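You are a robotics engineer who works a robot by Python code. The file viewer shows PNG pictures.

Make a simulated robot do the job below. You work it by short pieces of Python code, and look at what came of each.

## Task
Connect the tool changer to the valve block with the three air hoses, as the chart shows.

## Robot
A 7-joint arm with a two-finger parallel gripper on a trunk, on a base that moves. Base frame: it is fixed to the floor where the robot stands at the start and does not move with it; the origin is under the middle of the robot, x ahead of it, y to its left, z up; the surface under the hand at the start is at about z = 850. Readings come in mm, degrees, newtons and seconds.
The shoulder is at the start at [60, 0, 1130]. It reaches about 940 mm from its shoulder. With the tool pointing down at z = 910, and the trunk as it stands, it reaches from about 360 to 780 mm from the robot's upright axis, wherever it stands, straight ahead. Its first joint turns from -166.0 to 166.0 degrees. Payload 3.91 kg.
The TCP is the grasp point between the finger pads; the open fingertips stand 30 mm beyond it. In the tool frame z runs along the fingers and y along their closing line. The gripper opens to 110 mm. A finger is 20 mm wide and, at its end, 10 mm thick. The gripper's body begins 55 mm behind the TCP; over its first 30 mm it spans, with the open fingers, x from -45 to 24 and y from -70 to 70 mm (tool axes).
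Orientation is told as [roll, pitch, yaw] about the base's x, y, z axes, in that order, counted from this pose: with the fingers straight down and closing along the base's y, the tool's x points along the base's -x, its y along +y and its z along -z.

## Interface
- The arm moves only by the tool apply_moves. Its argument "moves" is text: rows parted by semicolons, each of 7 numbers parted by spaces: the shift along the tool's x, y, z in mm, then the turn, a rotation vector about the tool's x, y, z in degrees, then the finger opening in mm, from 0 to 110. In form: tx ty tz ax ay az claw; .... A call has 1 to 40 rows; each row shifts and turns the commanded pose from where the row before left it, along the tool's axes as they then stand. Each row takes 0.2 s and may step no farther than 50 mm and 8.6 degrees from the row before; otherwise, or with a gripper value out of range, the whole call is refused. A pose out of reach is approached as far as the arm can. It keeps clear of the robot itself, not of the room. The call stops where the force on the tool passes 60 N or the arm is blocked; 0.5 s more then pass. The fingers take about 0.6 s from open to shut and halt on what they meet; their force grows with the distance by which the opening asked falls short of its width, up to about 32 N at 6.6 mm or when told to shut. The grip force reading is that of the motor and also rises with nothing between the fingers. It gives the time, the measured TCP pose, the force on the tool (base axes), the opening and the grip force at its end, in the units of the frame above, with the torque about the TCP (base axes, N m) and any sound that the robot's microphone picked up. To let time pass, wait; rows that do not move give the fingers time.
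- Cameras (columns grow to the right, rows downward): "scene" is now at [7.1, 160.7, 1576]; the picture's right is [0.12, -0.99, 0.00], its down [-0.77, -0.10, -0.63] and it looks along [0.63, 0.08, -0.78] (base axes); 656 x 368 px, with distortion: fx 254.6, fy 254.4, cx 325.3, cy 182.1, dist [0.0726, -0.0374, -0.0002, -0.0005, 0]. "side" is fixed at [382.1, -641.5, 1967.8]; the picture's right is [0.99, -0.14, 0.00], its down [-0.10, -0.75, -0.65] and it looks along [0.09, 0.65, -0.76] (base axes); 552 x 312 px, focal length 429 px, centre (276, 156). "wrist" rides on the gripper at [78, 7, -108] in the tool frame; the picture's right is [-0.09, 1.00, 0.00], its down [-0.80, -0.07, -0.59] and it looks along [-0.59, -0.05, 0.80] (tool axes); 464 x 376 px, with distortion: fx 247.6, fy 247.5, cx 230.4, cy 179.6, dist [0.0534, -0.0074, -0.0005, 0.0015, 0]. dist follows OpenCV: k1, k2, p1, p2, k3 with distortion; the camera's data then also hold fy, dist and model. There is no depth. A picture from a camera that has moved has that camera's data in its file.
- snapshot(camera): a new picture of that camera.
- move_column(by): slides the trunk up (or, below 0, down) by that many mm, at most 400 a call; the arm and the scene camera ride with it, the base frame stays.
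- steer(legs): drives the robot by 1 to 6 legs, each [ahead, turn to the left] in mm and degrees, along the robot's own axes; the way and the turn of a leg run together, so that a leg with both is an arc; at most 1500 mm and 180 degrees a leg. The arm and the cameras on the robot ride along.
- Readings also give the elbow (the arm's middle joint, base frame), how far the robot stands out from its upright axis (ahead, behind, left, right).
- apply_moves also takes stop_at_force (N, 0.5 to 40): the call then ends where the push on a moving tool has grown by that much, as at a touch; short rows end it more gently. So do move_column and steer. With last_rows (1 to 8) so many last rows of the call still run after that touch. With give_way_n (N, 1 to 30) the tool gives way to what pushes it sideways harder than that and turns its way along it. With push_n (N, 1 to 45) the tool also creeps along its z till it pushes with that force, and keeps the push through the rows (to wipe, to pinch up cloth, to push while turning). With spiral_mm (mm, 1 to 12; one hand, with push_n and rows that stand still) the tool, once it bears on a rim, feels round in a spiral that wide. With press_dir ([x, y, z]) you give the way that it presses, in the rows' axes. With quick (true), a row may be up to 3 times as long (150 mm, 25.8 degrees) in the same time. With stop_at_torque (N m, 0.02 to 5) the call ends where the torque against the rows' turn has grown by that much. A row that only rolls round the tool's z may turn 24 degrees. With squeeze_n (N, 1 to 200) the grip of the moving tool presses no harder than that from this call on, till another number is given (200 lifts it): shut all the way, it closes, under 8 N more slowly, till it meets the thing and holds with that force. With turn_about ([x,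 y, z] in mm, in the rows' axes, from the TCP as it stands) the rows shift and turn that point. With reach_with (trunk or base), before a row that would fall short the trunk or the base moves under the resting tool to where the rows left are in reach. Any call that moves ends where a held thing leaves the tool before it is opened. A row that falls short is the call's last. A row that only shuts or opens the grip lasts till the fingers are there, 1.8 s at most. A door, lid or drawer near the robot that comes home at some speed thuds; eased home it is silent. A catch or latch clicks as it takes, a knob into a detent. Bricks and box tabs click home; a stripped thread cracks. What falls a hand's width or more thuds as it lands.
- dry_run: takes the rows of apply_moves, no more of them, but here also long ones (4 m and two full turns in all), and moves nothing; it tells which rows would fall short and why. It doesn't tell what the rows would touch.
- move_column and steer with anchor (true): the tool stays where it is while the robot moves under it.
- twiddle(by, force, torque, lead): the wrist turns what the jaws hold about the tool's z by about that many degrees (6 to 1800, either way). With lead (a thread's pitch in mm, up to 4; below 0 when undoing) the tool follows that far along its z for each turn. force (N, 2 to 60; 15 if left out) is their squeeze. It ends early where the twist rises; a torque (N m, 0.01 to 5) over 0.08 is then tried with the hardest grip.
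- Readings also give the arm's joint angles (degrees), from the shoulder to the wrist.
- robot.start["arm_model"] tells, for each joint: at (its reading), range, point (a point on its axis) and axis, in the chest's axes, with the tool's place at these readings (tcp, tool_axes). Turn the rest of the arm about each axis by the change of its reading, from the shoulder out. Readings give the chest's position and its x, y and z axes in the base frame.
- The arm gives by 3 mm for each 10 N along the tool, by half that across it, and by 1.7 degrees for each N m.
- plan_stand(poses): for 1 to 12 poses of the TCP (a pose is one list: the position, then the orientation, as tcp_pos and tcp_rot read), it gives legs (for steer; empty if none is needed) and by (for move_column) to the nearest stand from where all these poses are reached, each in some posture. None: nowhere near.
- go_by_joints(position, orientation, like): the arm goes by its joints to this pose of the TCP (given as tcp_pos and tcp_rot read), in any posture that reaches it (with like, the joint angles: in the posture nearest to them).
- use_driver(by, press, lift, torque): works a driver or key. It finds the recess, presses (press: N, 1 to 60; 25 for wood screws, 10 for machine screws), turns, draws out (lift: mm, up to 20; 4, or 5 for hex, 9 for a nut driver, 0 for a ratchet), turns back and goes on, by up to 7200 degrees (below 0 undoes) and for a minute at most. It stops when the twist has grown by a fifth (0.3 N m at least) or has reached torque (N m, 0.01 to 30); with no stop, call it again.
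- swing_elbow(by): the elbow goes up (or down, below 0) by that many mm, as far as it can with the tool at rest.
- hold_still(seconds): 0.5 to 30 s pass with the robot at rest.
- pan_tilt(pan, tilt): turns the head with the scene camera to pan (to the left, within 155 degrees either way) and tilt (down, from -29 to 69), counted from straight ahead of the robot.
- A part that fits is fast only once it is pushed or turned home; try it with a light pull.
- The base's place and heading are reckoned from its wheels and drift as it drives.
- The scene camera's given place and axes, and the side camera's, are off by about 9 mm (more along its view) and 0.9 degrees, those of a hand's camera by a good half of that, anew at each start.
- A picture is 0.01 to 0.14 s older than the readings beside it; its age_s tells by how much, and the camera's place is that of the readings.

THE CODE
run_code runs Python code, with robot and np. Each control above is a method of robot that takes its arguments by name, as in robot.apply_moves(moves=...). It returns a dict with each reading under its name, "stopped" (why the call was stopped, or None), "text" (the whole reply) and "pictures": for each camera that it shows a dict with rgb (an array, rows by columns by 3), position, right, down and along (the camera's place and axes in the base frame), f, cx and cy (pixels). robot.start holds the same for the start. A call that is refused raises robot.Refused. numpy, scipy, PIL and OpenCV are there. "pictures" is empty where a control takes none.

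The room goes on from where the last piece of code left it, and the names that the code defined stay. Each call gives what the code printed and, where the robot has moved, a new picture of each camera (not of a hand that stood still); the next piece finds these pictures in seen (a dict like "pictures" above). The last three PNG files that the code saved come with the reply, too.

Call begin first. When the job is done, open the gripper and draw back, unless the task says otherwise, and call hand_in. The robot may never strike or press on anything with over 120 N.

Request:
begin()

```text
The code runs in /workdir/runs/start0.
time: 0.0
tcp_pos: [371.6, 240.2, 1214.7]
tcp_rot: [0.0, 0.0, 0.0]
ft_force: [-0.4, -0.6, -0.4]
wrist_torque: [0.03, 0.01, -0.01]
grip_width: 110.1
grip_force: 0.1
joint angles: [-34.4, 2.3, 3.2, 108.5, -0.1, 69.2, 37.6]
elbow: [105.0, 34.5, 1511.1]
trunk travel left (down, up): [-575.0, 35.0]
robot x, y, heading: [1.8, 3.4, 0.1]
stands out: [427.0, 250.0, 310.0, 258.0]
chest position: [-0.2, 0.5, 1130.4]
chest axes: [[1.0, 0.0, 0.0], [0.0, 1.0, -0.0001], [0.0, 0.0001, 1.0]]
head pan, tilt: [7.2, 50.9]
at 0 s; pictures: scene, wrist, side
```

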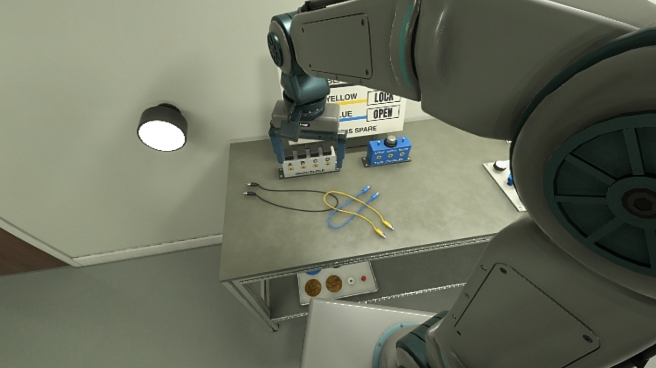

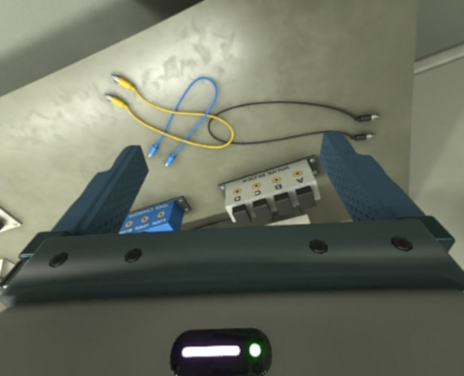

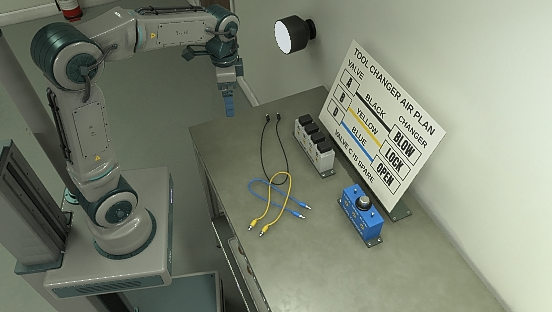

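```python
import numpy as np, cv2
from PIL import Image
s=robot.start
print(s.keys())
for k,v in s['pictures'].items():
    print(k,{a:b for a,b in v.items() if a!='rgb'})
print(s['arm_model'])
def up(rgb,name,box=None,f=3):
    im=Image.fromarray(rgb)
    if box: im=im.crop(box)
    im=im.resize((int(im.width*f),int(im.height*f)),Image.LANCZOS)
    im.save(name)
up(s['pictures']['side']['rgb'],'a.png',(220,20,470,270),4)
up(s['pictures']['scene']['rgb'],'b.png',(220,60,440,260),5)
up(s['pictures']['wrist']['rgb'],'c.png',(80,50,400,250),4)
```

```text
dict_keys(['stopped', 'text', 'time', 'tcp_pos', 'tcp_rot', 'ft_force', 'wrist_torque', 'grip_width', 'grip_force', 'joint angles', 'elbow', 'trunk travel left (down, up)', 'robot x, y, heading', 'stands out', 'chest position', 'chest axes', 'head pan, tilt', 'pictures', 'arm_model'])
scene {'position': array([   7.1,  160.7, 1576. ]), 'right': array([ 1.249e-01, -9.922e-01,  1.000e-04]), 'down': array([-0.7698, -0.097 , -0.6309]), 'along': array([ 0.626 ,  0.0787, -0.7758]), 'f': 254.6, 'cx': 325.3, 'cy': 182.1, 'fy': 254.4, 'dist': array([ 0.0726, -0.0374, -0.0002, -0.0005,  0.    ]), 'model': 'radial', 'age_s': 0.03}
wrist {'position': array([ 296.5,  246.6, 1323.1]), 'right': array([ 8.720e-02,  9.962e-01, -1.000e-04]), 'down': array([ 0.8012, -0.0702,  0.5943]), 'along': array([ 0.592 , -0.0519, -0.8043]), 'f': 247.6, 'cx': 230.4, 'cy': 179.6, 'fy': 247.5, 'dist': array([ 0.0534, -0.0074, -0.0005,  0.0015,  0.    ]), 'model': 'radial', 'age_s': 0.032}
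side {'position': array([ 382.1, -641.5, 1967.8]), 'right': array([ 0.9904, -0.138 ,  0.    ]), 'down': array([-0.1046, -0.7506, -0.6524]), 'along': array([ 0.09  ,  0.6462, -0.7579]), 'f': 428.6, 'cx': 276.0, 'cy': 156.0, 'age_s': 0.063}
{'at': [-34.38, 2.28, 3.19, 108.53, -0.14, 69.2, 37.62], 'range': [[-164.0, 164.0], [-84.0, 118.0], [-147.0, 147.0], [2.0, 147.0], [-164.0, 164.0], [-115.0, 115.0], [-172.0, 172.0]], 'point': [[60.0, -0.1, -159.9], [60.0, -0.2, 0.1], [63.7, 2.4, 114.0], [102.4, 31.3, 378.3], [196.0, 103.4, 373.8], [372.2, 239.2, 289.3], [372.2, 239.2, 219.3]], 'axis': [[0.0, 0.0001, -1.0], [-0.5647, 0.8253, 0.0001], [0.0328, 0.0223, 0.9992], [-0.6098, 0.7926, 0.0023], [0.7404, 0.5707, -0.355], [-0.6105, 0.7921, 0.0001], [0.0, 0.0001, -1.0]], 'slides': [False, False, False, False, False, False, False], 'tcp': [372.2, 239.2, 84.3], 'tool_axes': [[-1.0, 0.0, 0.0], [0.0, 1.0, 0.0001], [0.0, 0.0001, -1.0]]}
at 0 s; pictures: a.png, b.png, c.png
```

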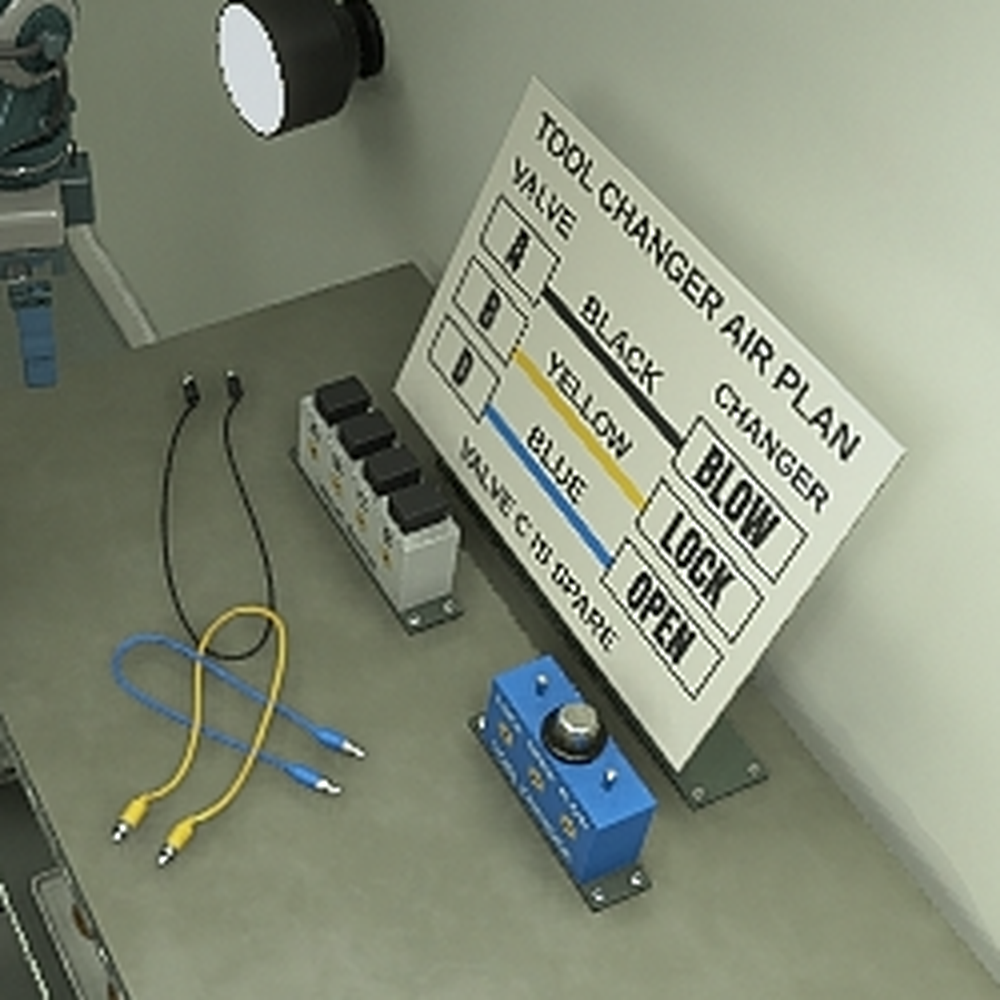

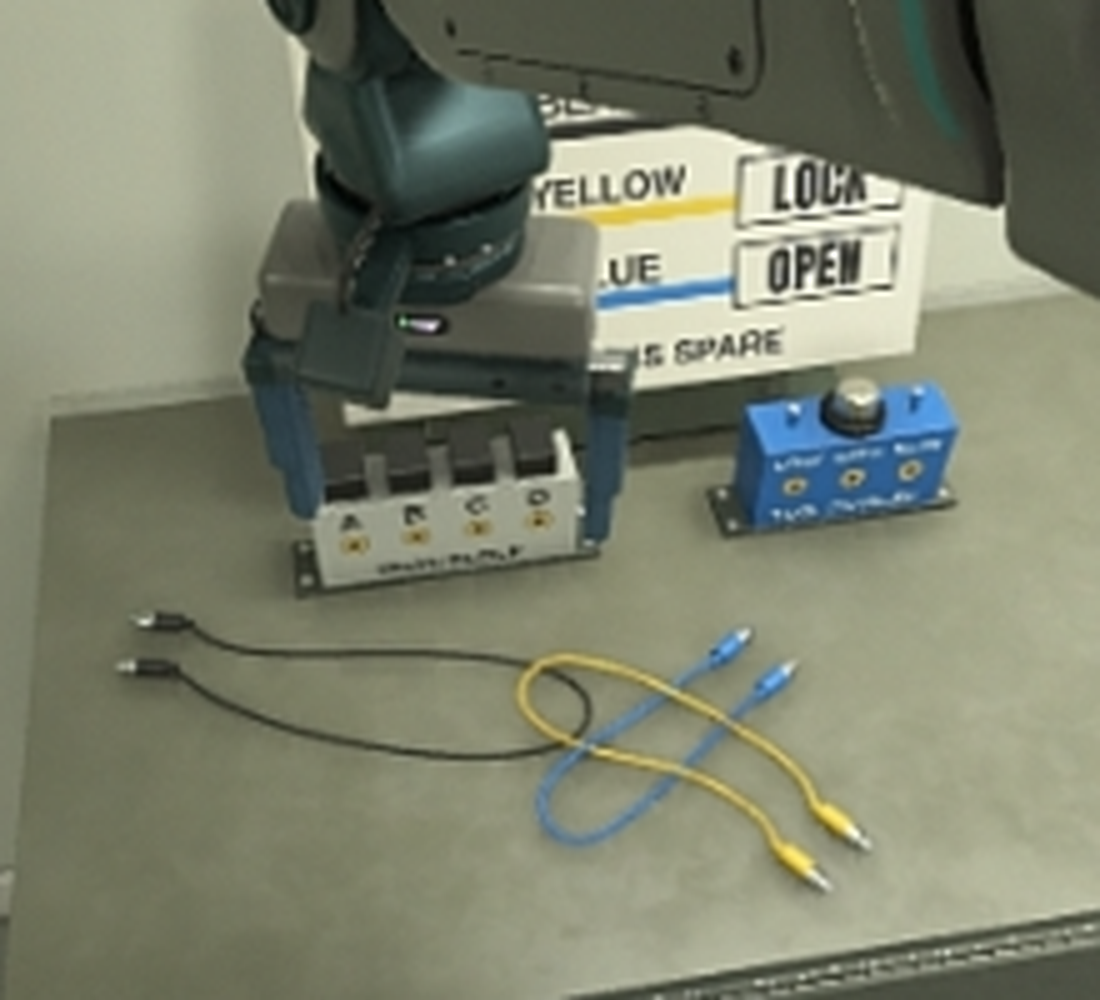

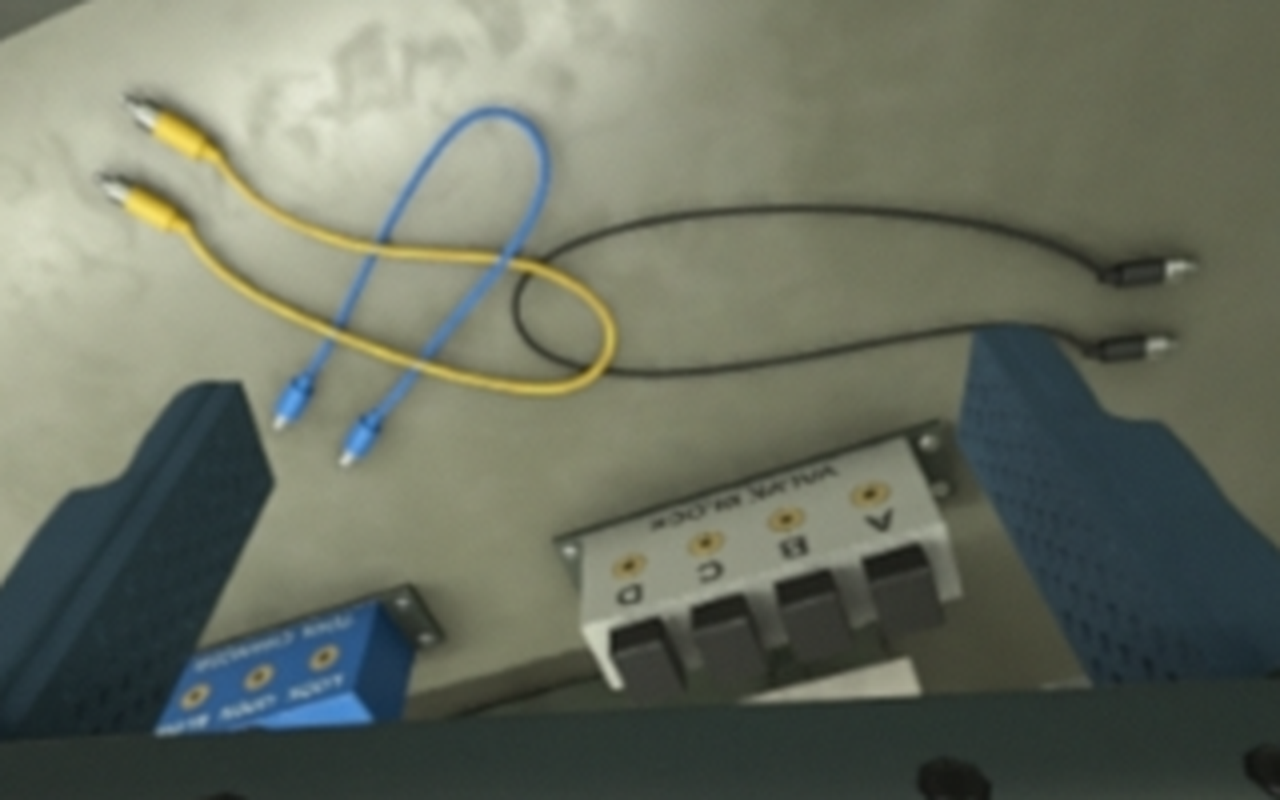

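```python
from scipy.spatial.transform import Rotation as Rot
R0=np.diag([-1.,1,-1])
def R_of(rpy): return Rot.from_euler('xyz',rpy,degrees=True).as_matrix()@R0
def rpy_of(R): return Rot.from_matrix(R@R0.T).as_euler('xyz',degrees=True)
def Kd(c):
    K=np.array([[c['f'],0,c['cx']],[0,c.get('fy',c['f']),c['cy']],[0,0,1.]])
    return K,np.array(c.get('dist',np.zeros(5)),float)
def Rc(c):
    M=np.array([c['right'],c['down'],c['along']],float).T
    U,_,V=np.linalg.svd(M); return U@V
def ray(c,uv):
    K,d=Kd(c)
    p=cv2.undistortPoints(np.array([[uv]],float),K,d)[0,0]
    v=Rc(c)@np.array([p[0],p[1],1]); return np.array(c['position'],float),v/np.linalg.norm(v)
def proj(c,P):
    K,d=Kd(c); P=np.atleast_2d(np.array(P,float))
    q=(P-np.array(c['position']))@Rc(c)
    return cv2.projectPoints(q,np.zeros(3),np.zeros(3),K,d)[0][:,0,:]
def onz(c,uv,z):
    o,v=ray(c,uv); return o+v*(z-o[2])/v[2]
def tri(obs):
    A=np.zeros((3,3));b=np.zeros(3);rs=[]
    for c,uv in obs:
        o,v=ray(c,uv);M=np.eye(3)-np.outer(v,v);A+=M;b+=M@o;rs.append((o,M))
    P=np.linalg.solve(A,b)
    return P,[round(float(np.linalg.norm(M@(P-o))),2) for o,M in rs]
np.set_printoptions(precision=2,suppress=True,linewidth=150)
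P0=s['pictures']
def A(x,y): return (220+x/4-.5,20+y/4-.5)
def B(x,y): return (220+x/5-.5,60+y/5-.5)
def C(x,y): return (80+x/4-.5,50+y/4-.5)
pts={'A':((314,450),(354,545),(870,494)),'D':((386,558),(539,519),(629,566)),'LOCK':((505,735),(795,486),(323,657)),'BLOW':((569,827),(910,469),(195,695)),
'y1':((132,812),(797,858),(178,135)),'y2':((178,838),(836,820),(152,206)),'b1':((331,738),(725,650),(362,435)),'b2':((306,777),(774,681),(294,399)),'k1':((192,393),(152,667),(1140,272)),'k2':((235,388),(168,622),(1122,348))}
for k,(a,b,c) in pts.items():
    print(k,*tri([(P0['side'],A(*a)),(P0['scene'],B(*b)),(P0['wrist'],C(*c))]))
```

```text
A [596.93 358.65 906.33] [1.77, 2.78, 2.46]
D [634.41 231.62 907.42] [0.46, 0.74, 0.87]
LOCK [687.99  49.57 907.78] [0.27, 1.38, 1.58]
BLOW [713.89 -34.07 907.73] [0.42, 2.77, 3.11]
y1 [406.73  46.44 866.  ] [1.01, 2.65, 2.0]
y2 [438.12  21.53 862.62] [1.07, 2.98, 2.55]
b1 [565.59  92.39 865.03] [1.13, 0.79, 0.35]
b2 [541.28  60.1  865.04] [0.55, 2.1, 1.78]
k1 [507.95 488.33 860.62] [2.15, 3.73, 3.41]
k2 [548.01 488.96 861.19] [2.05, 3.79, 3.51]
at 0 s; pictures: none, as the robot has not moved
```

```python
print('lamp',tri([(P0['side'],(283,37)),(P0['scene'],(162,136))]))
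print('chart TL',tri([(P0['side'],A(395,388)),(P0['scene'],B(345,424))]))
print('chart BR',tri([(P0['side'],A(678,770)),(P0['scene'],B(915,350))]))
print('table corners',onz(P0['scene'],(230,143),852),onz(P0['scene'],(219,280),852))
last=s
LOG=[]
def cur():
    return np.array(last['tcp_pos'],float),R_of(last['tcp_rot'])
claw_now=110
def rows_to(p0,Ra,p1,Rb,claw,step=40,astep=7.5,claw0=None):
    rv=Rot.from_matrix(Ra.T@Rb).as_rotvec()
    n=max(1,int(np.ceil(np.linalg.norm(p1-p0)/step)),int(np.ceil(np.degrees(np.linalg.norm(rv))/astep)))
    out=[];Rk=Ra
    for i in range(n):
        d=Rk.T@((p1-p0)/n)
        out.append(list(d)+list(np.degrees(rv/n))+[claw])
        Rk=Rk@Rot.from_rotvec(rv/n).as_matrix()
    return out
def fmt(rows): return '; '.join(' '.join('%.3f'%x for x in r) for r in rows)
def rep(r):
    print('t',r['time'],'pos',r['tcp_pos'],'rot',r['tcp_rot'],'F',r['ft_force'],'T',r['wrist_torque'],'w',r['grip_width'],'gf',r['grip_force'],'stop',r['stopped'],'J',r['joint angles'])
    for l in r['text'].split('\n'):
        if not l.startswith(('time','tcp_','ft_force:','wrist_torque','grip_','joint angles','elbow','trunk travel','robot x','stands out','chest','head pan')): print('   >',l)
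def do(rows,quiet=False,**kw):
    global last,claw_now
    last=robot.apply_moves(moves=fmt(rows),**kw); claw_now=rows[-1][6]
    if not quiet or last['stopped']: rep(last)
    return last
def path(wps,claw=None,step=40,astep=7.5,quiet=False,**kw):
    claw=claw_now if claw is None else claw
    p,R=cur();rows=[]
    for q,rpy in wps:
        q=np.array(q,float);Rn=R if rpy is None else (R_of(rpy) if np.ndim(rpy)==1 else rpy)
        rows+=rows_to(p,R,q,Rn,claw,step,astep);p,R=q,Rn
    while rows:
        r=do(rows[:40],quiet=quiet,**kw);rows=rows[40:]
        if r['stopped']: break
    return r
def go(q,rpy=None,claw=None,**kw): return path([(q,rpy)],claw,**kw)
def snap(cam='wrist'):
    r=robot.snapshot(camera=cam)
    c=dict(r['pictures'][cam]); c['tcp']=np.array(last['tcp_pos'],float); c['R']=R_of(last['tcp_rot'])
    return c
r=go([500,270,1010],[0,0,17])
print(r['pictures'].keys())
V={}
V['v1']=snap(); up(V['v1']['rgb'],'a.png',None,3)
```

```text
lamp (array([609.07, 792.23, 994.29]), [2.9, 2.9])
chart TL (array([668.07, 377.34, 952.93]), [1.48, 1.48])
chart BR (array([785.93, -29.61, 961.57]), [1.29, 1.29])
table corners [748.92 651.18 852.  ] [209.95 480.8  852.  ]
t 1.9 pos [500.0, 267.2, 1008.3] rot [-0.1, -0.1, 17.0] F [0.2, -0.2, -0.4] T [-0.01, -0.02, 0.0] w 110.1 gf 0.1 stop None J [-28.5, 32.7, 3.7, 101.6, -2.9, 45.8, 16.6]
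   > joints allow a turn about the tool's z of: [210.0, -230.0]
dict_keys([])
at 2 s; pictures: scene, wrist, side, a.png
```

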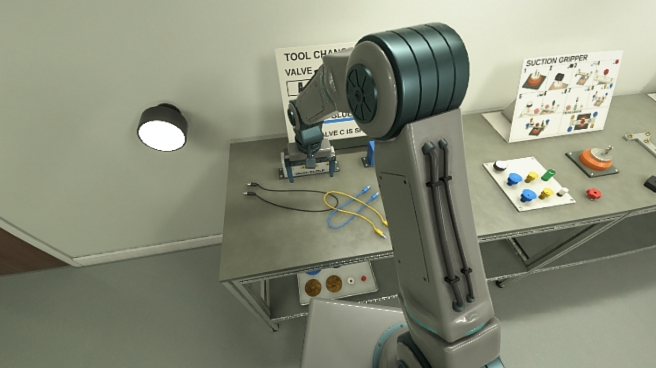

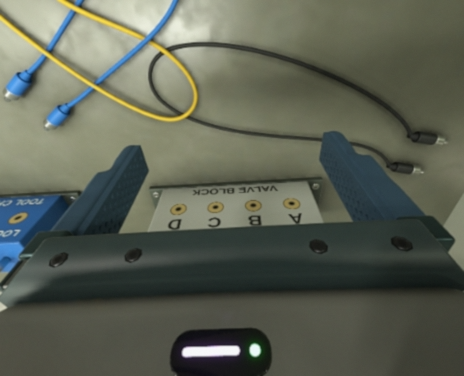

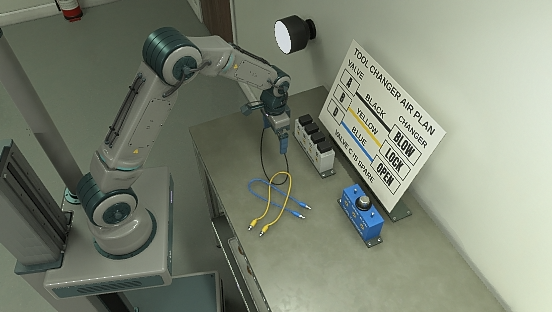

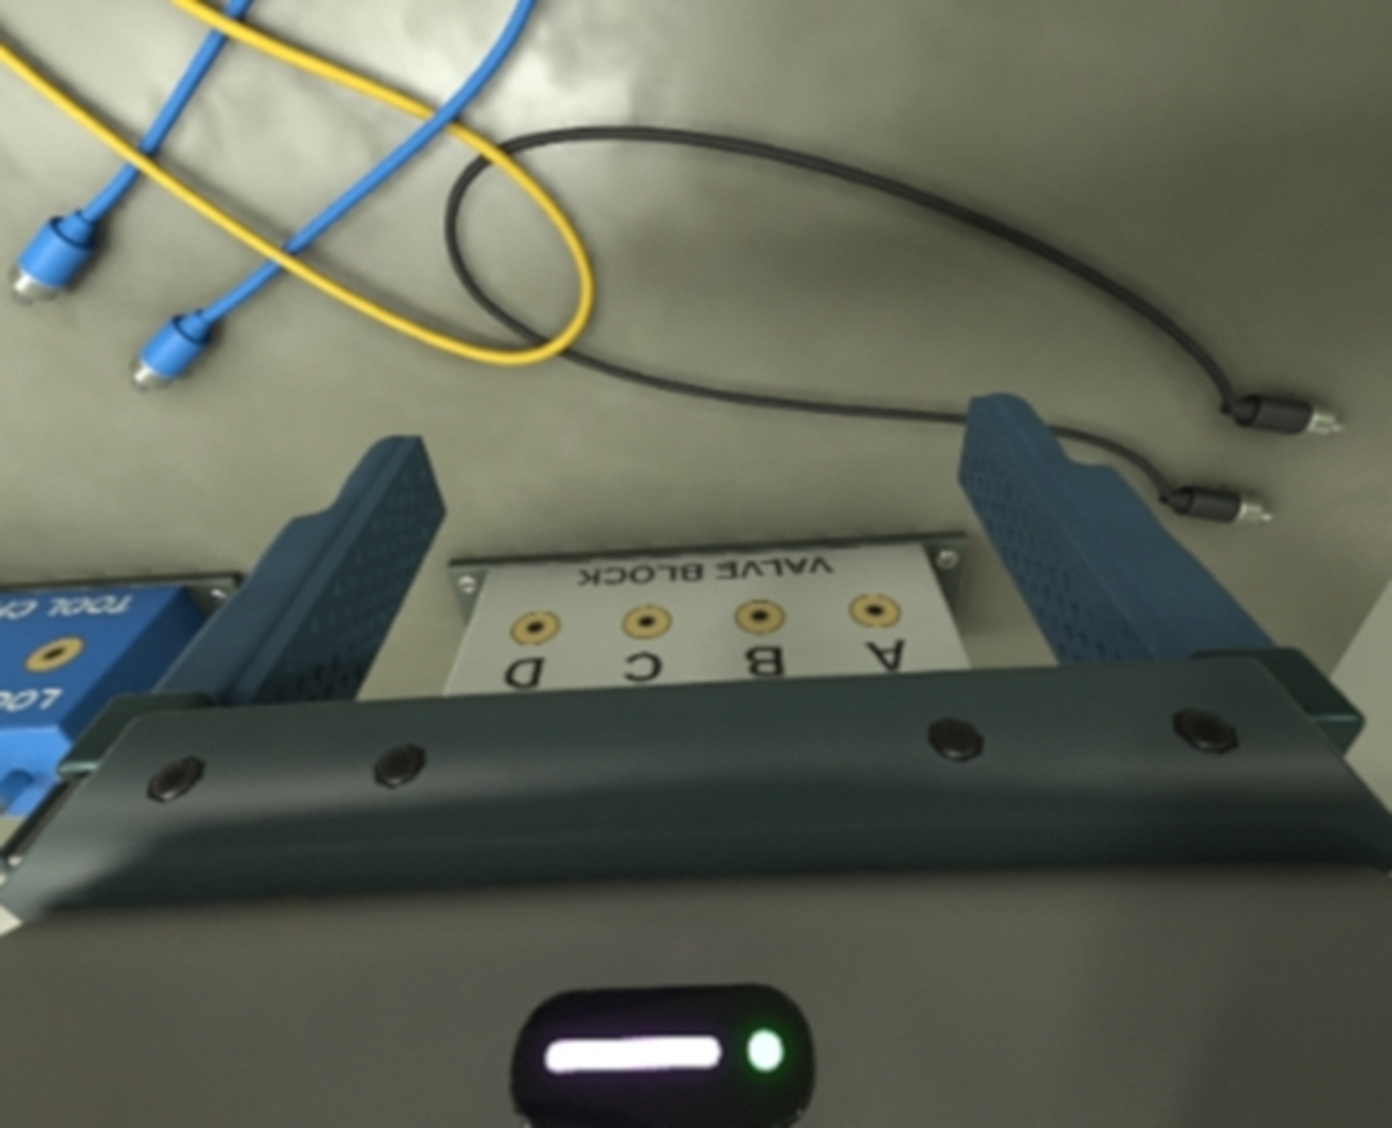

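```python
yaw0=17.
n_=np.array([np.cos(np.radians(yaw0)),np.sin(np.radians(yaw0)),0]);t_=np.array([-n_[1],n_[0],0])
O=np.array([634.,232,0])
def W(a,b,z): return O+a*n_+b*t_+np.array([0,0,z])
views=[('v2',W(-60,65,955),[0,0,17]),('v3',W(-70,65,930),[0,-25,17]),('v4',W(-85,110,950),[0,-15,-10]),('v5',W(-85,20,950),[0,-15,45]),('v6',W(-90,65,960),[20,-15,17])]
for k,p,rpy in views:
    r=go(p,rpy); print(p)
    if r['stopped']: break
    V[k]=snap()
def sheet(keys,name,box=(0,0,464,260),f=1.6,cols=2):
    ims=[Image.fromarray(V[k]['rgb']).crop(box) for k in keys]
    w,h=int(ims[0].width*f),int(ims[0].height*f)
    S=Image.new('RGB',(w*cols,h*((len(ims)+cols-1)//cols)))
    for i,im in enumerate(ims): S.paste(im.resize((w,h),Image.LANCZOS),((i%cols)*w,(i//cols)*h))
    S.save(name)
sheet([k for k,_,_ in views],'a.png')
```

```text
t 3.0 pos [558.4, 279.0, 956.7] rot [0.0, 0.3, 17.0] F [-0.5, 0.7, 0.3] T [-0.03, 0.0, 0.01] w 110.1 gf 0.1 stop None J [-26.9, 44.4, 3.4, 89.3, -3.2, 46.7, 14.5]
   > joints allow a turn about the tool's z of: [200.0, -220.0]
[557.62 276.62 955.  ]
t 4.2 pos [548.4, 273.0, 929.3] rot [0.0, -25.2, 17.1] F [0.3, 0.9, -0.3] T [0.01, -0.04, -0.01] w 110.1 gf 0.1 stop None J [-39.0, 39.5, -9.4, 111.4, -8.7, 5.1, 24.4]
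   > joints allow a turn about the tool's z of: [220.0, -260.0]
[548.05 273.69 930.  ]
t 5.4 pos [520.2, 312.5, 949.6] rot [-0.2, -14.9, -10.0] F [0.1, -0.1, 0.2] T [0.01, -0.02, 0.01] w 110.1 gf 0.0 stop None J [-52.8, 41.2, -19.6, 101.9, 3.1, 28.9, 46.3]
   > joints allow a turn about the tool's z of: [170.0, -270.0]
[520.55 312.34 950.  ]
t 7.4 pos [547.9, 227.8, 951.2] rot [0.0, -15.4, 44.8] F [-0.2, 0.1, 1.1] T [-0.01, -0.02, 0.01] w 110.1 gf 0.1 stop None J [-11.3, 37.2, 14.6, 108.8, -8.1, 20.9, -15.7]
   > joints allow a turn about the tool's z of: [250.0, -200.0]
[546.87 226.27 950.  ]
t 8.7 pos [527.1, 266.3, 958.6] rot [20.2, -14.6, 17.1] F [-1.0, -0.3, -0.4] T [0.01, -0.03, -0.01] w 110.1 gf 0.0 stop None J [-2.0, 38.9, 26.4, 110.5, 9.7, 18.1, -7.6]
   > joints allow a turn about the tool's z of: [230.0, -230.0]
[528.93 267.85 960.  ]
at 9 s; pictures: scene, wrist, side, a.png
```

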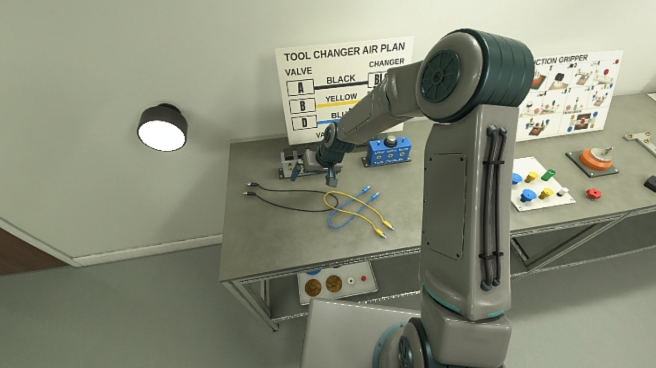

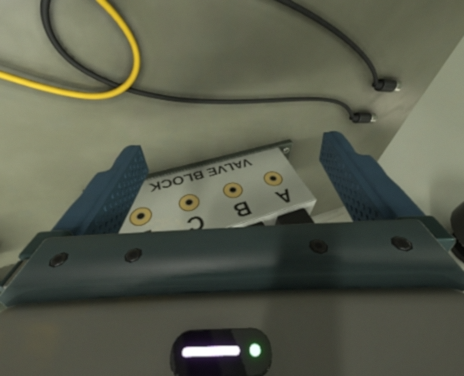

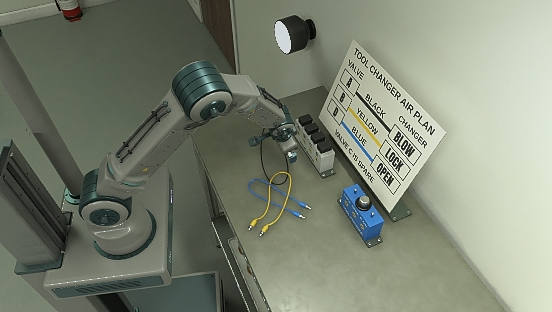

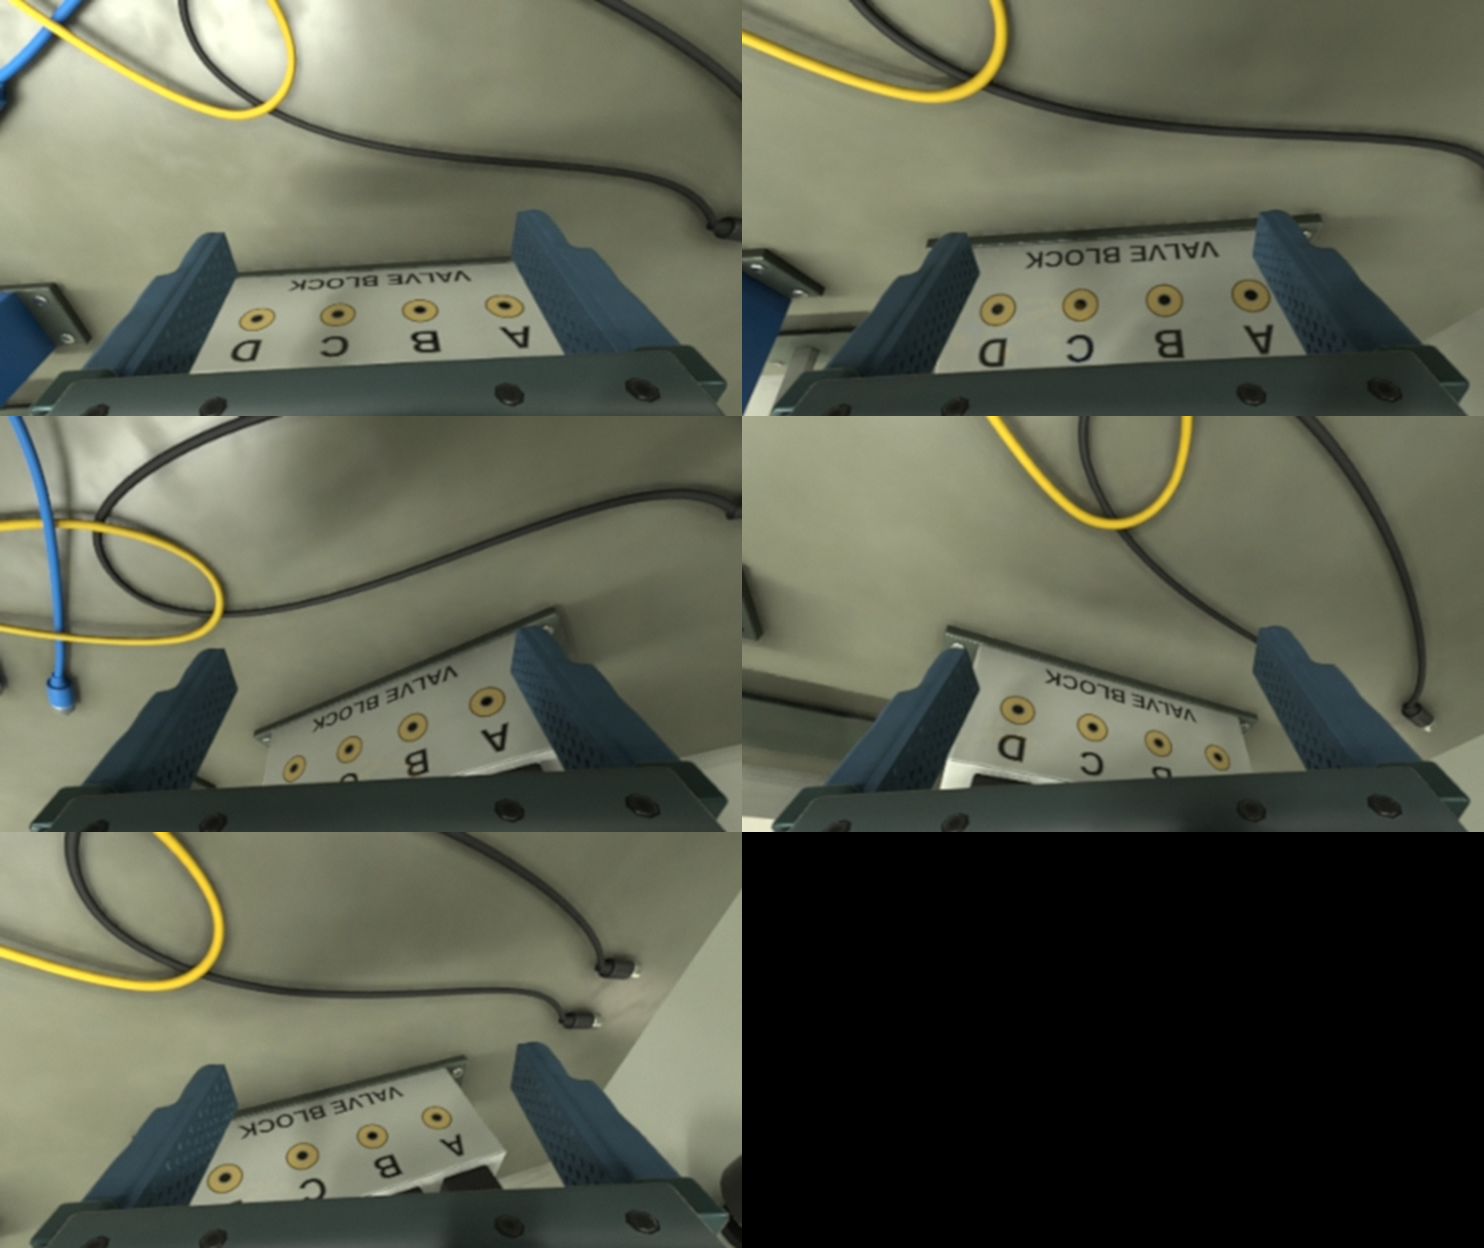

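```python
r=robot.snapshot(camera='wrist'); print(r.keys()); print(r['text'])
def snap(cam='wrist'):
    global last
    r=robot.snapshot(camera=cam)
    if 'tcp_pos' in r: last=r
    c=dict(r['pictures'][cam]); c['tcp']=np.array(last['tcp_pos'],float); c['R']=R_of(last['tcp_rot'])
    return c
for k in V:
    c=V[k]; print(k,c['R'].T@(c['position']-c['tcp']),np.degrees(Rot.from_matrix(c['R'].T@Rc(c)).as_rotvec()),c['age_s'])
go(W(-100,-60,1000),[0,0,17])
views=[('c1',W(-100,-235,1000),[0,0,17]),('c2',W(-60,-235,955),[0,0,17]),('c3',W(-70,-235,930),[0,-25,17]),('c4',W(-85,-190,950),[0,-15,-10]),('c5',W(-85,-280,950),[0,-15,45]),('c6',W(-90,-235,960),[-20,-15,17])]
for k,p,rpy in views:
    r=go(p,rpy); print(p)
    if r['stopped']: break
    last=robot.hold_still(seconds=0.5); print(last['tcp_pos'],last['tcp_rot'])
    V[k]=snap()
sheet([k for k,_,_ in views],'a.png')
```

```text
dict_keys(['stopped', 'text', 'taken', 'pictures'])
taken
v1 [  78.59    6.54 -109.05] [-27.64 -30.13  91.34] 0.04
v2 [  77.09    6.88 -107.  ] [-27.61 -30.17  91.34] 0.027
v3 [  78.07    9.11 -108.13] [-27.59 -30.25  91.44] 0.042
v4 [  77.64    6.16 -110.4 ] [-27.64 -30.17  91.57] 0.013
v5 [  77.21    5.16 -107.98] [-27.51 -30.24  91.51] 0.021
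v6 [  76.68    6.78 -107.09] [-27.66 -30.13  91.51] 0.026
t 10.0 pos [556.6, 142.0, 999.9] rot [0.0, -0.3, 16.9] F [-0.9, -0.8, -0.1] T [0.03, -0.01, -0.04] w 110.1 gf 0.1 stop None J [-11.5, 33.5, 6.0, 101.6, -4.6, 44.7, 2.7]
   > joints allow a turn about the tool's z of: [220.0, -220.0]
t 11.6 pos [608.8, -17.1, 1000.3] rot [0.0, 0.0, 17.2] F [0.6, 0.1, 0.9] T [0.02, 0.01, -0.02] w 110.1 gf 0.0 stop None J [5.4, 37.5, 5.1, 93.9, -4.2, 48.8, -15.8]
   > joints allow a turn about the tool's z of: [230.0, -200.0]
[ 607.08  -21.97 1000.  ]
[608.7, -17.1, 1000.4] [-0.1, 0.0, 17.2]
t 13.0 pos [644.2, -8.9, 956.7] rot [0.0, 0.1, 17.2] F [-0.5, 0.6, -0.1] T [0.0, -0.02, 0.0] w 110.1 gf 0.1 stop None J [4.0, 46.0, 4.7, 86.0, -4.6, 48.4, -14.9]
   > joints allow a turn about the tool's z of: [230.0, -190.0]
[645.33 -10.27 955.  ]
[644.3, -8.9, 956.7] [-0.1, 0.0, 17.2]
t 14.7 pos [636.2, -15.4, 929.0] rot [0.0, -25.1, 16.8] F [0.6, 0.8, 0.5] T [-0.02, 0.01, 0.0] w 110.1 gf 0.0 stop None J [16.2, 42.0, 14.9, 107.0, -0.3, 8.8, -23.5]
   > joints allow a turn about the tool's z of: [260.0, -210.0]
[635.77 -13.2  930.  ]
[635.7, -15.0, 928.6] [0.1, -24.9, 16.8]
t 16.4 pos [607.8, 23.7, 950.9] rot [0.0, -15.1, -10.4] F [-0.6, -1.1, 0.8] T [0.04, 0.0, 0.0] w 110.1 gf 0.0 stop None J [-12.8, 37.8, -11.4, 106.8, 8.4, 21.5, 7.7]
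   > joints allow a turn about the tool's z of: [210.0, -240.0]
[608.26  25.45 950.  ]
[607.6, 23.6, 950.9] [0.0, -15.2, -10.3]
t 19.0 pos [634.5, -61.3, 951.9] rot [0.1, -15.0, 45.4] F [-0.5, -0.6, -0.2] T [-0.01, 0.0, 0.0] w 110.1 gf 0.0 stop None J [25.0, 44.4, 20.7, 95.5, -3.2, 33.6, -53.8]
   > joints allow a turn about the tool's z of: [270.0, -160.0]
[634.58 -60.62 950.  ]
[634.4, -61.4, 951.7] [0.1, -15.0, 45.3]
t 21.1 pos [617.2, -14.8, 959.2] rot [-19.9, -15.1, 16.7] F [0.3, 0.4, 0.0] T [0.02, -0.02, 0.0] w 110.1 gf 0.1 stop None J [-22.6, 39.2, -23.6, 108.2, -8.0, 16.8, -0.5]
   > joints allow a turn about the tool's z of: [240.0, -220.0]
[616.64 -19.05 960.  ]
[617.4, -15.3, 958.8] [-20.1, -15.0, 16.9]
at 22 s; pictures: scene, wrist, side, a.png
```

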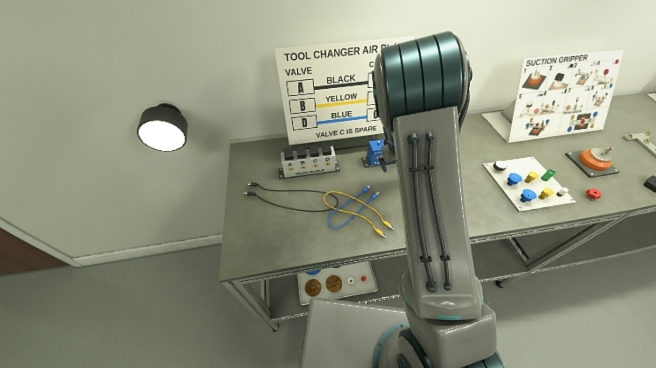

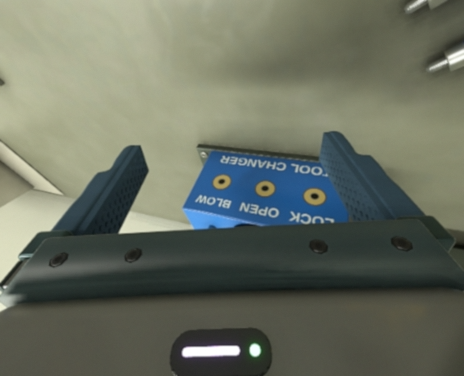

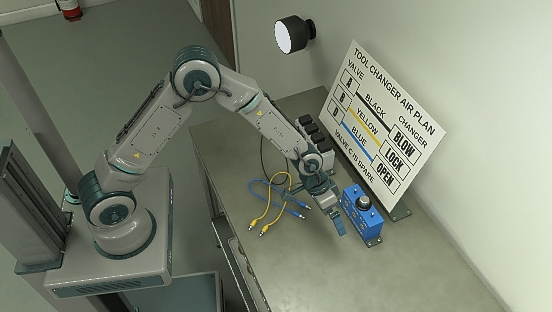

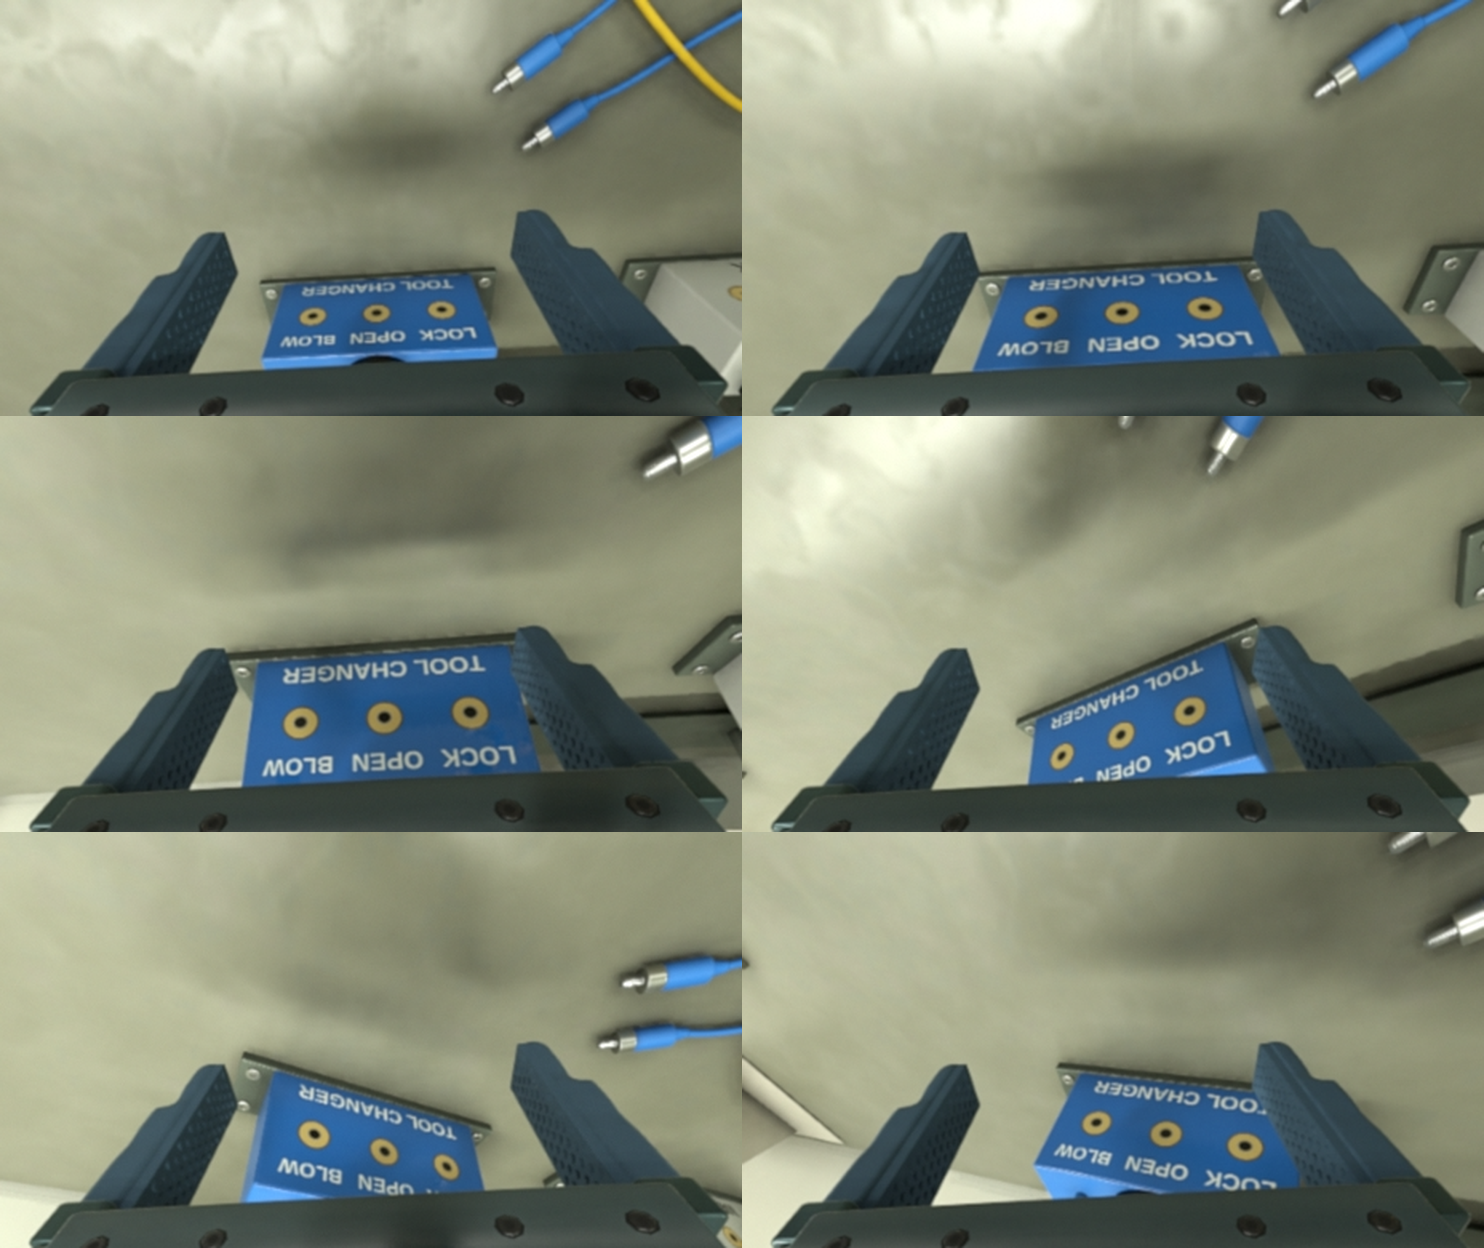

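```python
for k in V:
    c=V[k]; print(k,c['R'].T@(c['position']-c['tcp']),np.degrees(Rot.from_matrix(c['R'].T@Rc(c)).as_rotvec()),c['age_s'])
from scipy import ndimage as ndi
def find_ports(rgb):
    f=4
    im=cv2.resize(rgb,None,fx=f,fy=f,interpolation=cv2.INTER_CUBIC)
    hsv=cv2.cvtColor(im,cv2.COLOR_RGB2HSV).astype(float)
    m=(hsv[...,0]>14)&(hsv[...,0]<30)&(hsv[...,1]>75)&(hsv[...,2]>70)
    lab,n=ndi.label(m);out=[]
    g=im.astype(float).sum(2)
    for i,sl in enumerate(ndi.find_objects(lab)):
        mm=lab[sl]==i+1
        if mm.sum()<600 or mm.sum()>30000: continue
        fl=ndi.binary_fill_holes(mm); hole=fl&~mm
        if hole.sum()<20: continue
        ys,xs=np.nonzero(fl); 
        cx,cy=xs.mean()+sl[1].start,ys.mean()+sl[0].start
        ringv=np.median(g[sl][mm]); 
        core=ndi.binary_erosion(fl,iterations=6)
        w=np.clip(ringv*0.75-g[sl],0,None)*core
        if w.sum()<=0: continue
        yy,xx=np.mgrid[sl]
        hx,hy=(w*xx).sum()/w.sum(),(w*yy).sum()/w.sum()
        out.append((((hx+.5)/f-.5,(hy+.5)/f-.5),((cx+.5)/f-.5,(cy+.5)/f-.5),fl.sum()/f/f))
    return out
PG={'A':np.array([597,358.6,906.]),'D':np.array([634.4,231.6,907]),'LOCK':np.array([688,49.6,907.]),'BLOW':np.array([714,-34,907.])}
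PG['B']=PG['A']*2/3+PG['D']/3;PG['C']=PG['A']/3+PG['D']*2/3;PG['OPEN']=(PG['LOCK']+PG['BLOW'])/2
OBS=[]
def collect(k):
    c=V[k]
    for h,cc,ar in find_ports(c['rgb']):
        ds={n:np.linalg.norm(proj(c,P)[0]-h) for n,P in PG.items()}
        n=min(ds,key=ds.get)
        print(k,n,np.array(h),np.array(cc)-h,round(ar),round(ds[n],1))
        if ds[n]<20: OBS.append((k,n,np.array(h)))
for k in V: collect(k)
```

```text
v1 [  78.59    6.54 -109.05] [-27.64 -30.13  91.34] 0.04
v2 [  77.09    6.88 -107.  ] [-27.61 -30.17  91.34] 0.027
v3 [  78.07    9.11 -108.13] [-27.59 -30.25  91.44] 0.042
v4 [  77.64    6.16 -110.4 ] [-27.64 -30.17  91.57] 0.013
v5 [  77.21    5.16 -107.98] [-27.51 -30.24  91.51] 0.021
v6 [  76.68    6.78 -107.09] [-27.66 -30.13  91.51] 0.026
c1 [  77.36    6.9  -109.61] [-27.69 -30.11  91.53] 0.033
c2 [  77.21    5.71 -108.61] [-27.61 -29.95  91.59] 0.022
c3 [  76.64    7.59 -108.44] [-27.6  -30.22  91.56] 0.029
c4 [  76.9     9.07 -108.97] [-27.5  -30.19  91.36] 0.035
c5 [  76.      6.51 -106.9 ] [-27.61 -30.19  91.62] 0.046
c6 [  77.06    6.3  -110.06] [-27.6  -30.16  91.68] 0.021
v1 A [291.19 202.98] [0.01 0.28] 145 2.0
v1 B [252.76 204.8 ] [0.08 0.45] 144 2.4
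v1 C [215.06 206.71] [0.07 0.29] 138 2.8
v1 D [177.94 208.63] [0.04 0.3 ] 137 3.3
v1 LOCK [ 17.53 217.49] [0.18 0.25] 82 4.4
v2 D [132.46  53.21] [-18.63 -10.72] 1846 153.2
v2 A [315.03 190.44] [0.1  0.58] 268 4.4
v2 B [262.15 193.17] [0.04 0.54] 251 5.0
v2 C [210.83 195.88] [0.02 0.54] 247 5.8
v2 D [160.28 198.69] [0.01 0.53] 238 6.9
v3 A [317.79 184.  ] [-0.03  0.45] 392 4.8
v3 B [263.7  186.98] [-0.01  0.4 ] 375 5.5
v3 C [211.3  189.67] [-0.11  0.6 ] 368 6.4
v3 D [159.34 192.78] [0.24 0.46] 358 7.0
v4 A [303.9  177.87] [0.32 0.33] 326 3.3
v4 B [257.46 193.9 ] [0.31 0.3 ] 253 3.4
v4 C [217.84 207.69] [0.27 0.32] 204 3.5
v4 D [183.33 219.68] [0.29 0.29] 168 3.8
v5 D [172.18 183.01] [-0.27  0.45] 307 4.7
v5 C [218.92 194.12] [-0.32  0.33] 251 3.6
v5 B [260.12 203.89] [-0.22  0.36] 211 2.8
v5 A [297.2  212.78] [-0.26  0.27] 182 2.2
v6 A [272.66 177.94] [-0.02  0.32] 210 4.1
v6 B [232.38 189.37] [0.02 0.42] 234 4.9
v6 C [188.64 201.81] [0.02 0.42] 270 5.9
v6 D [140.24 215.63] [-0.05  0.48] 315 7.1
c1 LOCK [275.71 192.94] [0.01 0.46] 106 1.0
c1 OPEN [235.07 195.02] [0.02 0.4 ] 105 1.7
c1 BLOW [195.12 197.02] [-0.01  0.45] 98 2.5
c2 LOCK [288.97 191.88] [0.06 0.54] 192 3.2
c2 OPEN [237.16 194.54] [0.04 0.52] 186 4.1
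c2 BLOW [186.66 197.05] [-0.01  0.58] 178 5.3
c3 LOCK [293.6  184.64] [-0.01  0.37] 312 4.6
c3 OPEN [239.9  187.85] [0.07 0.45] 298 5.3
c3 BLOW [187.52 190.99] [0.1  0.41] 286 6.1
c4 LOCK [279.36 183.63] [0.33 0.39] 222 3.3
c4 OPEN [236.38 198.87] [0.31 0.3 ] 166 3.4
c4 BLOW [199.38 211.99] [0.33 0.24] 129 3.6
c5 BLOW [196.25 188.38] [-0.3  0.4] 211 5.2
c5 OPEN [240.1 199.2] [-0.35  0.28] 170 3.9
c5 LOCK [278.98 208.75] [-0.23  0.28] 139 3.0
c6 BLOW [221.19 181.1 ] [0.08 0.39] 161 3.9
c6 OPEN [264.55 187.95] [0.15 0.37] 202 3.7
c6 LOCK [314.19 195.82] [0.07 0.5 ] 254 3.3
at 22 s; pictures: none, as the robot has not moved
```

```python
from scipy.optimize import least_squares
names=['A','B','C','D','LOCK','OPEN','BLOW']
Rtc=Rot.from_matrix(np.array([V[k]['R'].T@Rc(V[k]) for k in V])).mean().as_matrix()
ptc=np.mean([V[k]['R'].T@(V[k]['position']-V[k]['tcp']) for k in V],0)
print(ptc)
def corr(c,x,mode='cam'):
    if mode=='cam': Rw=Rc(c);pw=np.array(c['position'],float)
    else: Rw=c['R']@Rtc;pw=c['tcp']+c['R']@ptc
    d=dict(c);Rn=Rw@Rot.from_rotvec(np.radians(x[3:6])).as_matrix()
    d['position']=pw+Rw@x[:3];d['right'],d['down'],d['along']=Rn.T
    return d
def fit(mode):
    def res(x):
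        P=x[6:].reshape(-1,3);cs={k:corr(V[k],x,mode) for k in set(o[0] for o in OBS)}
        return np.concatenate([proj(cs[k],P[names.index(n)])[0]-uv for k,n,uv in OBS]+[x[:3]/4*0.4,x[3:6]/0.5*0.4])
    x0=np.concatenate([np.zeros(6)]+[PG[n] for n in names])
    r=least_squares(res,x0)
    print(mode,'rms',np.sqrt(np.mean(r.fun[:-6]**2)),'x',r.x[:6]);print(r.x[6:].reshape(-1,3))
    J=r.jac;print('sd',np.sqrt(np.diag(np.linalg.inv(J.T@J)))[:9]*np.sqrt(np.mean(r.fun**2)))
    return r
r1=fit('cam');r2=fit('tcp')
for (k,n,uv),e in zip(OBS,r1.fun[:-6].reshape(-1,2)): print(k,n,e,end=' | ')
```

```text
[  77.2     6.89 -108.52]
cam rms 0.5954728373564195 x [-2.08  2.73 -1.88  1.05  0.63 -0.79]
[[593.54 359.3  901.64]
 [606.57 317.06 901.53]
 [619.6  274.92 901.38]
 [632.68 232.74 901.31]
 [687.24  51.41 901.17]
 [699.81   8.81 901.39]
 [712.64 -33.5  901.33]]
sd [1.   0.99 1.15 0.19 0.2  0.14 0.65 0.69 0.81]
tcp rms 0.5242132723191923 x [ 0.3  -2.13 -0.29  0.61  0.14 -0.41]
[[592.77 359.34 899.26]
 [605.37 317.21 899.06]
 [617.91 275.06 898.88]
 [630.43 232.82 898.85]
 [684.67  50.44 899.05]
 [697.62   8.45 898.67]
 [710.64 -33.7  898.18]]
sd [0.87 0.86 1.01 0.17 0.17 0.12 0.56 0.59 0.7 ]
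v1 A [-0.89  0.27] | v1 B [-0.71  0.29] | v1 C [-0.47  0.25] | v1 D [-0.41  0.31] | v1 LOCK [-0.16 -0.43] | v2 A [-0.23  0.44] | v2 B [-0.41  0.44] | v2 C [-0.56  0.46] | v2 D [-0.81  0.48] | v3 A [-1.17  0.3 ] | v3 B [-1.02  0.15] | v3 C [-0.89  0.2 ] | v3 D [-0.48 -0.06] | v4 A [ 0.58 -1.51] | v4 B [ 0.69 -1.26] | v4 C [ 0.82 -1.09] | v4 D [ 0.89 -0.78] | v5 D [ 1.32 -0.64] | v5 C [ 1.31 -0.53] | v5 B [ 1.39 -0.27] | v5 A [ 1.47 -0.09] | v6 A [0.39 0.8 ] | v6 B [0.32 0.74] | v6 C [0.16 0.7 ] | v6 D [-0.05  0.75] | c1 LOCK [-0.12 -0.12] | c1 OPEN [-0.21 -0.26] | c1 BLOW [-0.25 -0.24] | c2 LOCK [0.37 0.49] | c2 OPEN [0.3  0.32] | c2 BLOW [0.06 0.4 ] | c3 LOCK [-0.34 -0.02] | c3 OPEN [-0.23 -0.04] | c3 BLOW [-0.13 -0.16] | c4 LOCK [ 0.34 -0.7 ] | c4 OPEN [ 0.07 -0.63] | c4 BLOW [ 0.02 -0.59] | c5 BLOW [0.18 0.46] | c5 OPEN [0.1  0.51] | c5 LOCK [0.06 0.63] | c6 BLOW [-0.19  0.02] | c6 OPEN [-0.33 -0.03] | c6 LOCK [-0.45 -0.15] |
at 22 s; pictures: none, as the robot has not moved
```

```python
def corr(c,x,mode='avg'):
    R1=Rc(c);p1=np.array(c['position'],float)
    R2=c['R']@Rtc;p2=c['tcp']+c['R']@ptc
    if mode=='cam': Rw,pw=R1,p1
    elif mode=='tcp': Rw,pw=R2,p2
    else: Rw=Rot.from_matrix(np.array([R1,R2])).mean().as_matrix();pw=(p1+p2)/2
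    d=dict(c);Rn=Rw@Rot.from_rotvec(np.radians(x[3:6])).as_matrix()
    d['position']=pw+Rw@x[:3];d['right'],d['down'],d['along']=Rn.T
    return d
r3=fit('avg')
XC=r3.x[:6]
def toolcam(x):
    d={k:V['v1'][k] for k in ('f','fy','cx','cy','dist')}
    Rn=Rtc@Rot.from_rotvec(np.radians(x[3:6])).as_matrix()
    d['position']=ptc+Rtc@x[:3];d['right'],d['down'],d['along']=Rn.T
    return d
for x in (np.zeros(6),r1.x[:6],r2.x[:6],r3.x[:6]):
    print((proj(toolcam(x),[[10,-55,30],[-10,-55,30],[10,55,30],[-10,55,30]])*3+1).ravel())
print('seen 420,437 445,512 970,398 958,478')
up(V['c2']['rgb'],'a.png',(330,0,464,90),8)
up(V['c1']['rgb'],'b.png',(290,0,424,110),8)
up(V['v1']['rgb'],'c.png',(90,115,390,245),5)
```

```text
avg rms 0.36712733777063467 x [-0.75  0.32 -0.83  0.82  0.35 -0.61]
[[593.17 359.23 900.54]
 [605.96 317.11 900.38]
 [618.73 275.02 900.23]
 [631.51 232.86 900.18]
 [686.05  50.91 900.12]
 [698.72   8.64 900.11]
 [711.62 -33.54 899.84]]
sd [0.62 0.62 0.72 0.12 0.12 0.09 0.4  0.42 0.5 ]
[422.44 422.8  450.13 503.28 964.32 378.51 951.78 465.5 ]
[429.07 421.14 454.01 501.87 963.11 385.77 949.73 471.52]
[420.62 439.38 447.42 519.02 960.46 400.   947.94 485.47]
[424.14 429.73 450.13 510.07 962.03 392.22 949.06 478.03]
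seen 420,437 445,512 970,398 958,478
at 22 s; pictures: a.png, b.png, c.png
```

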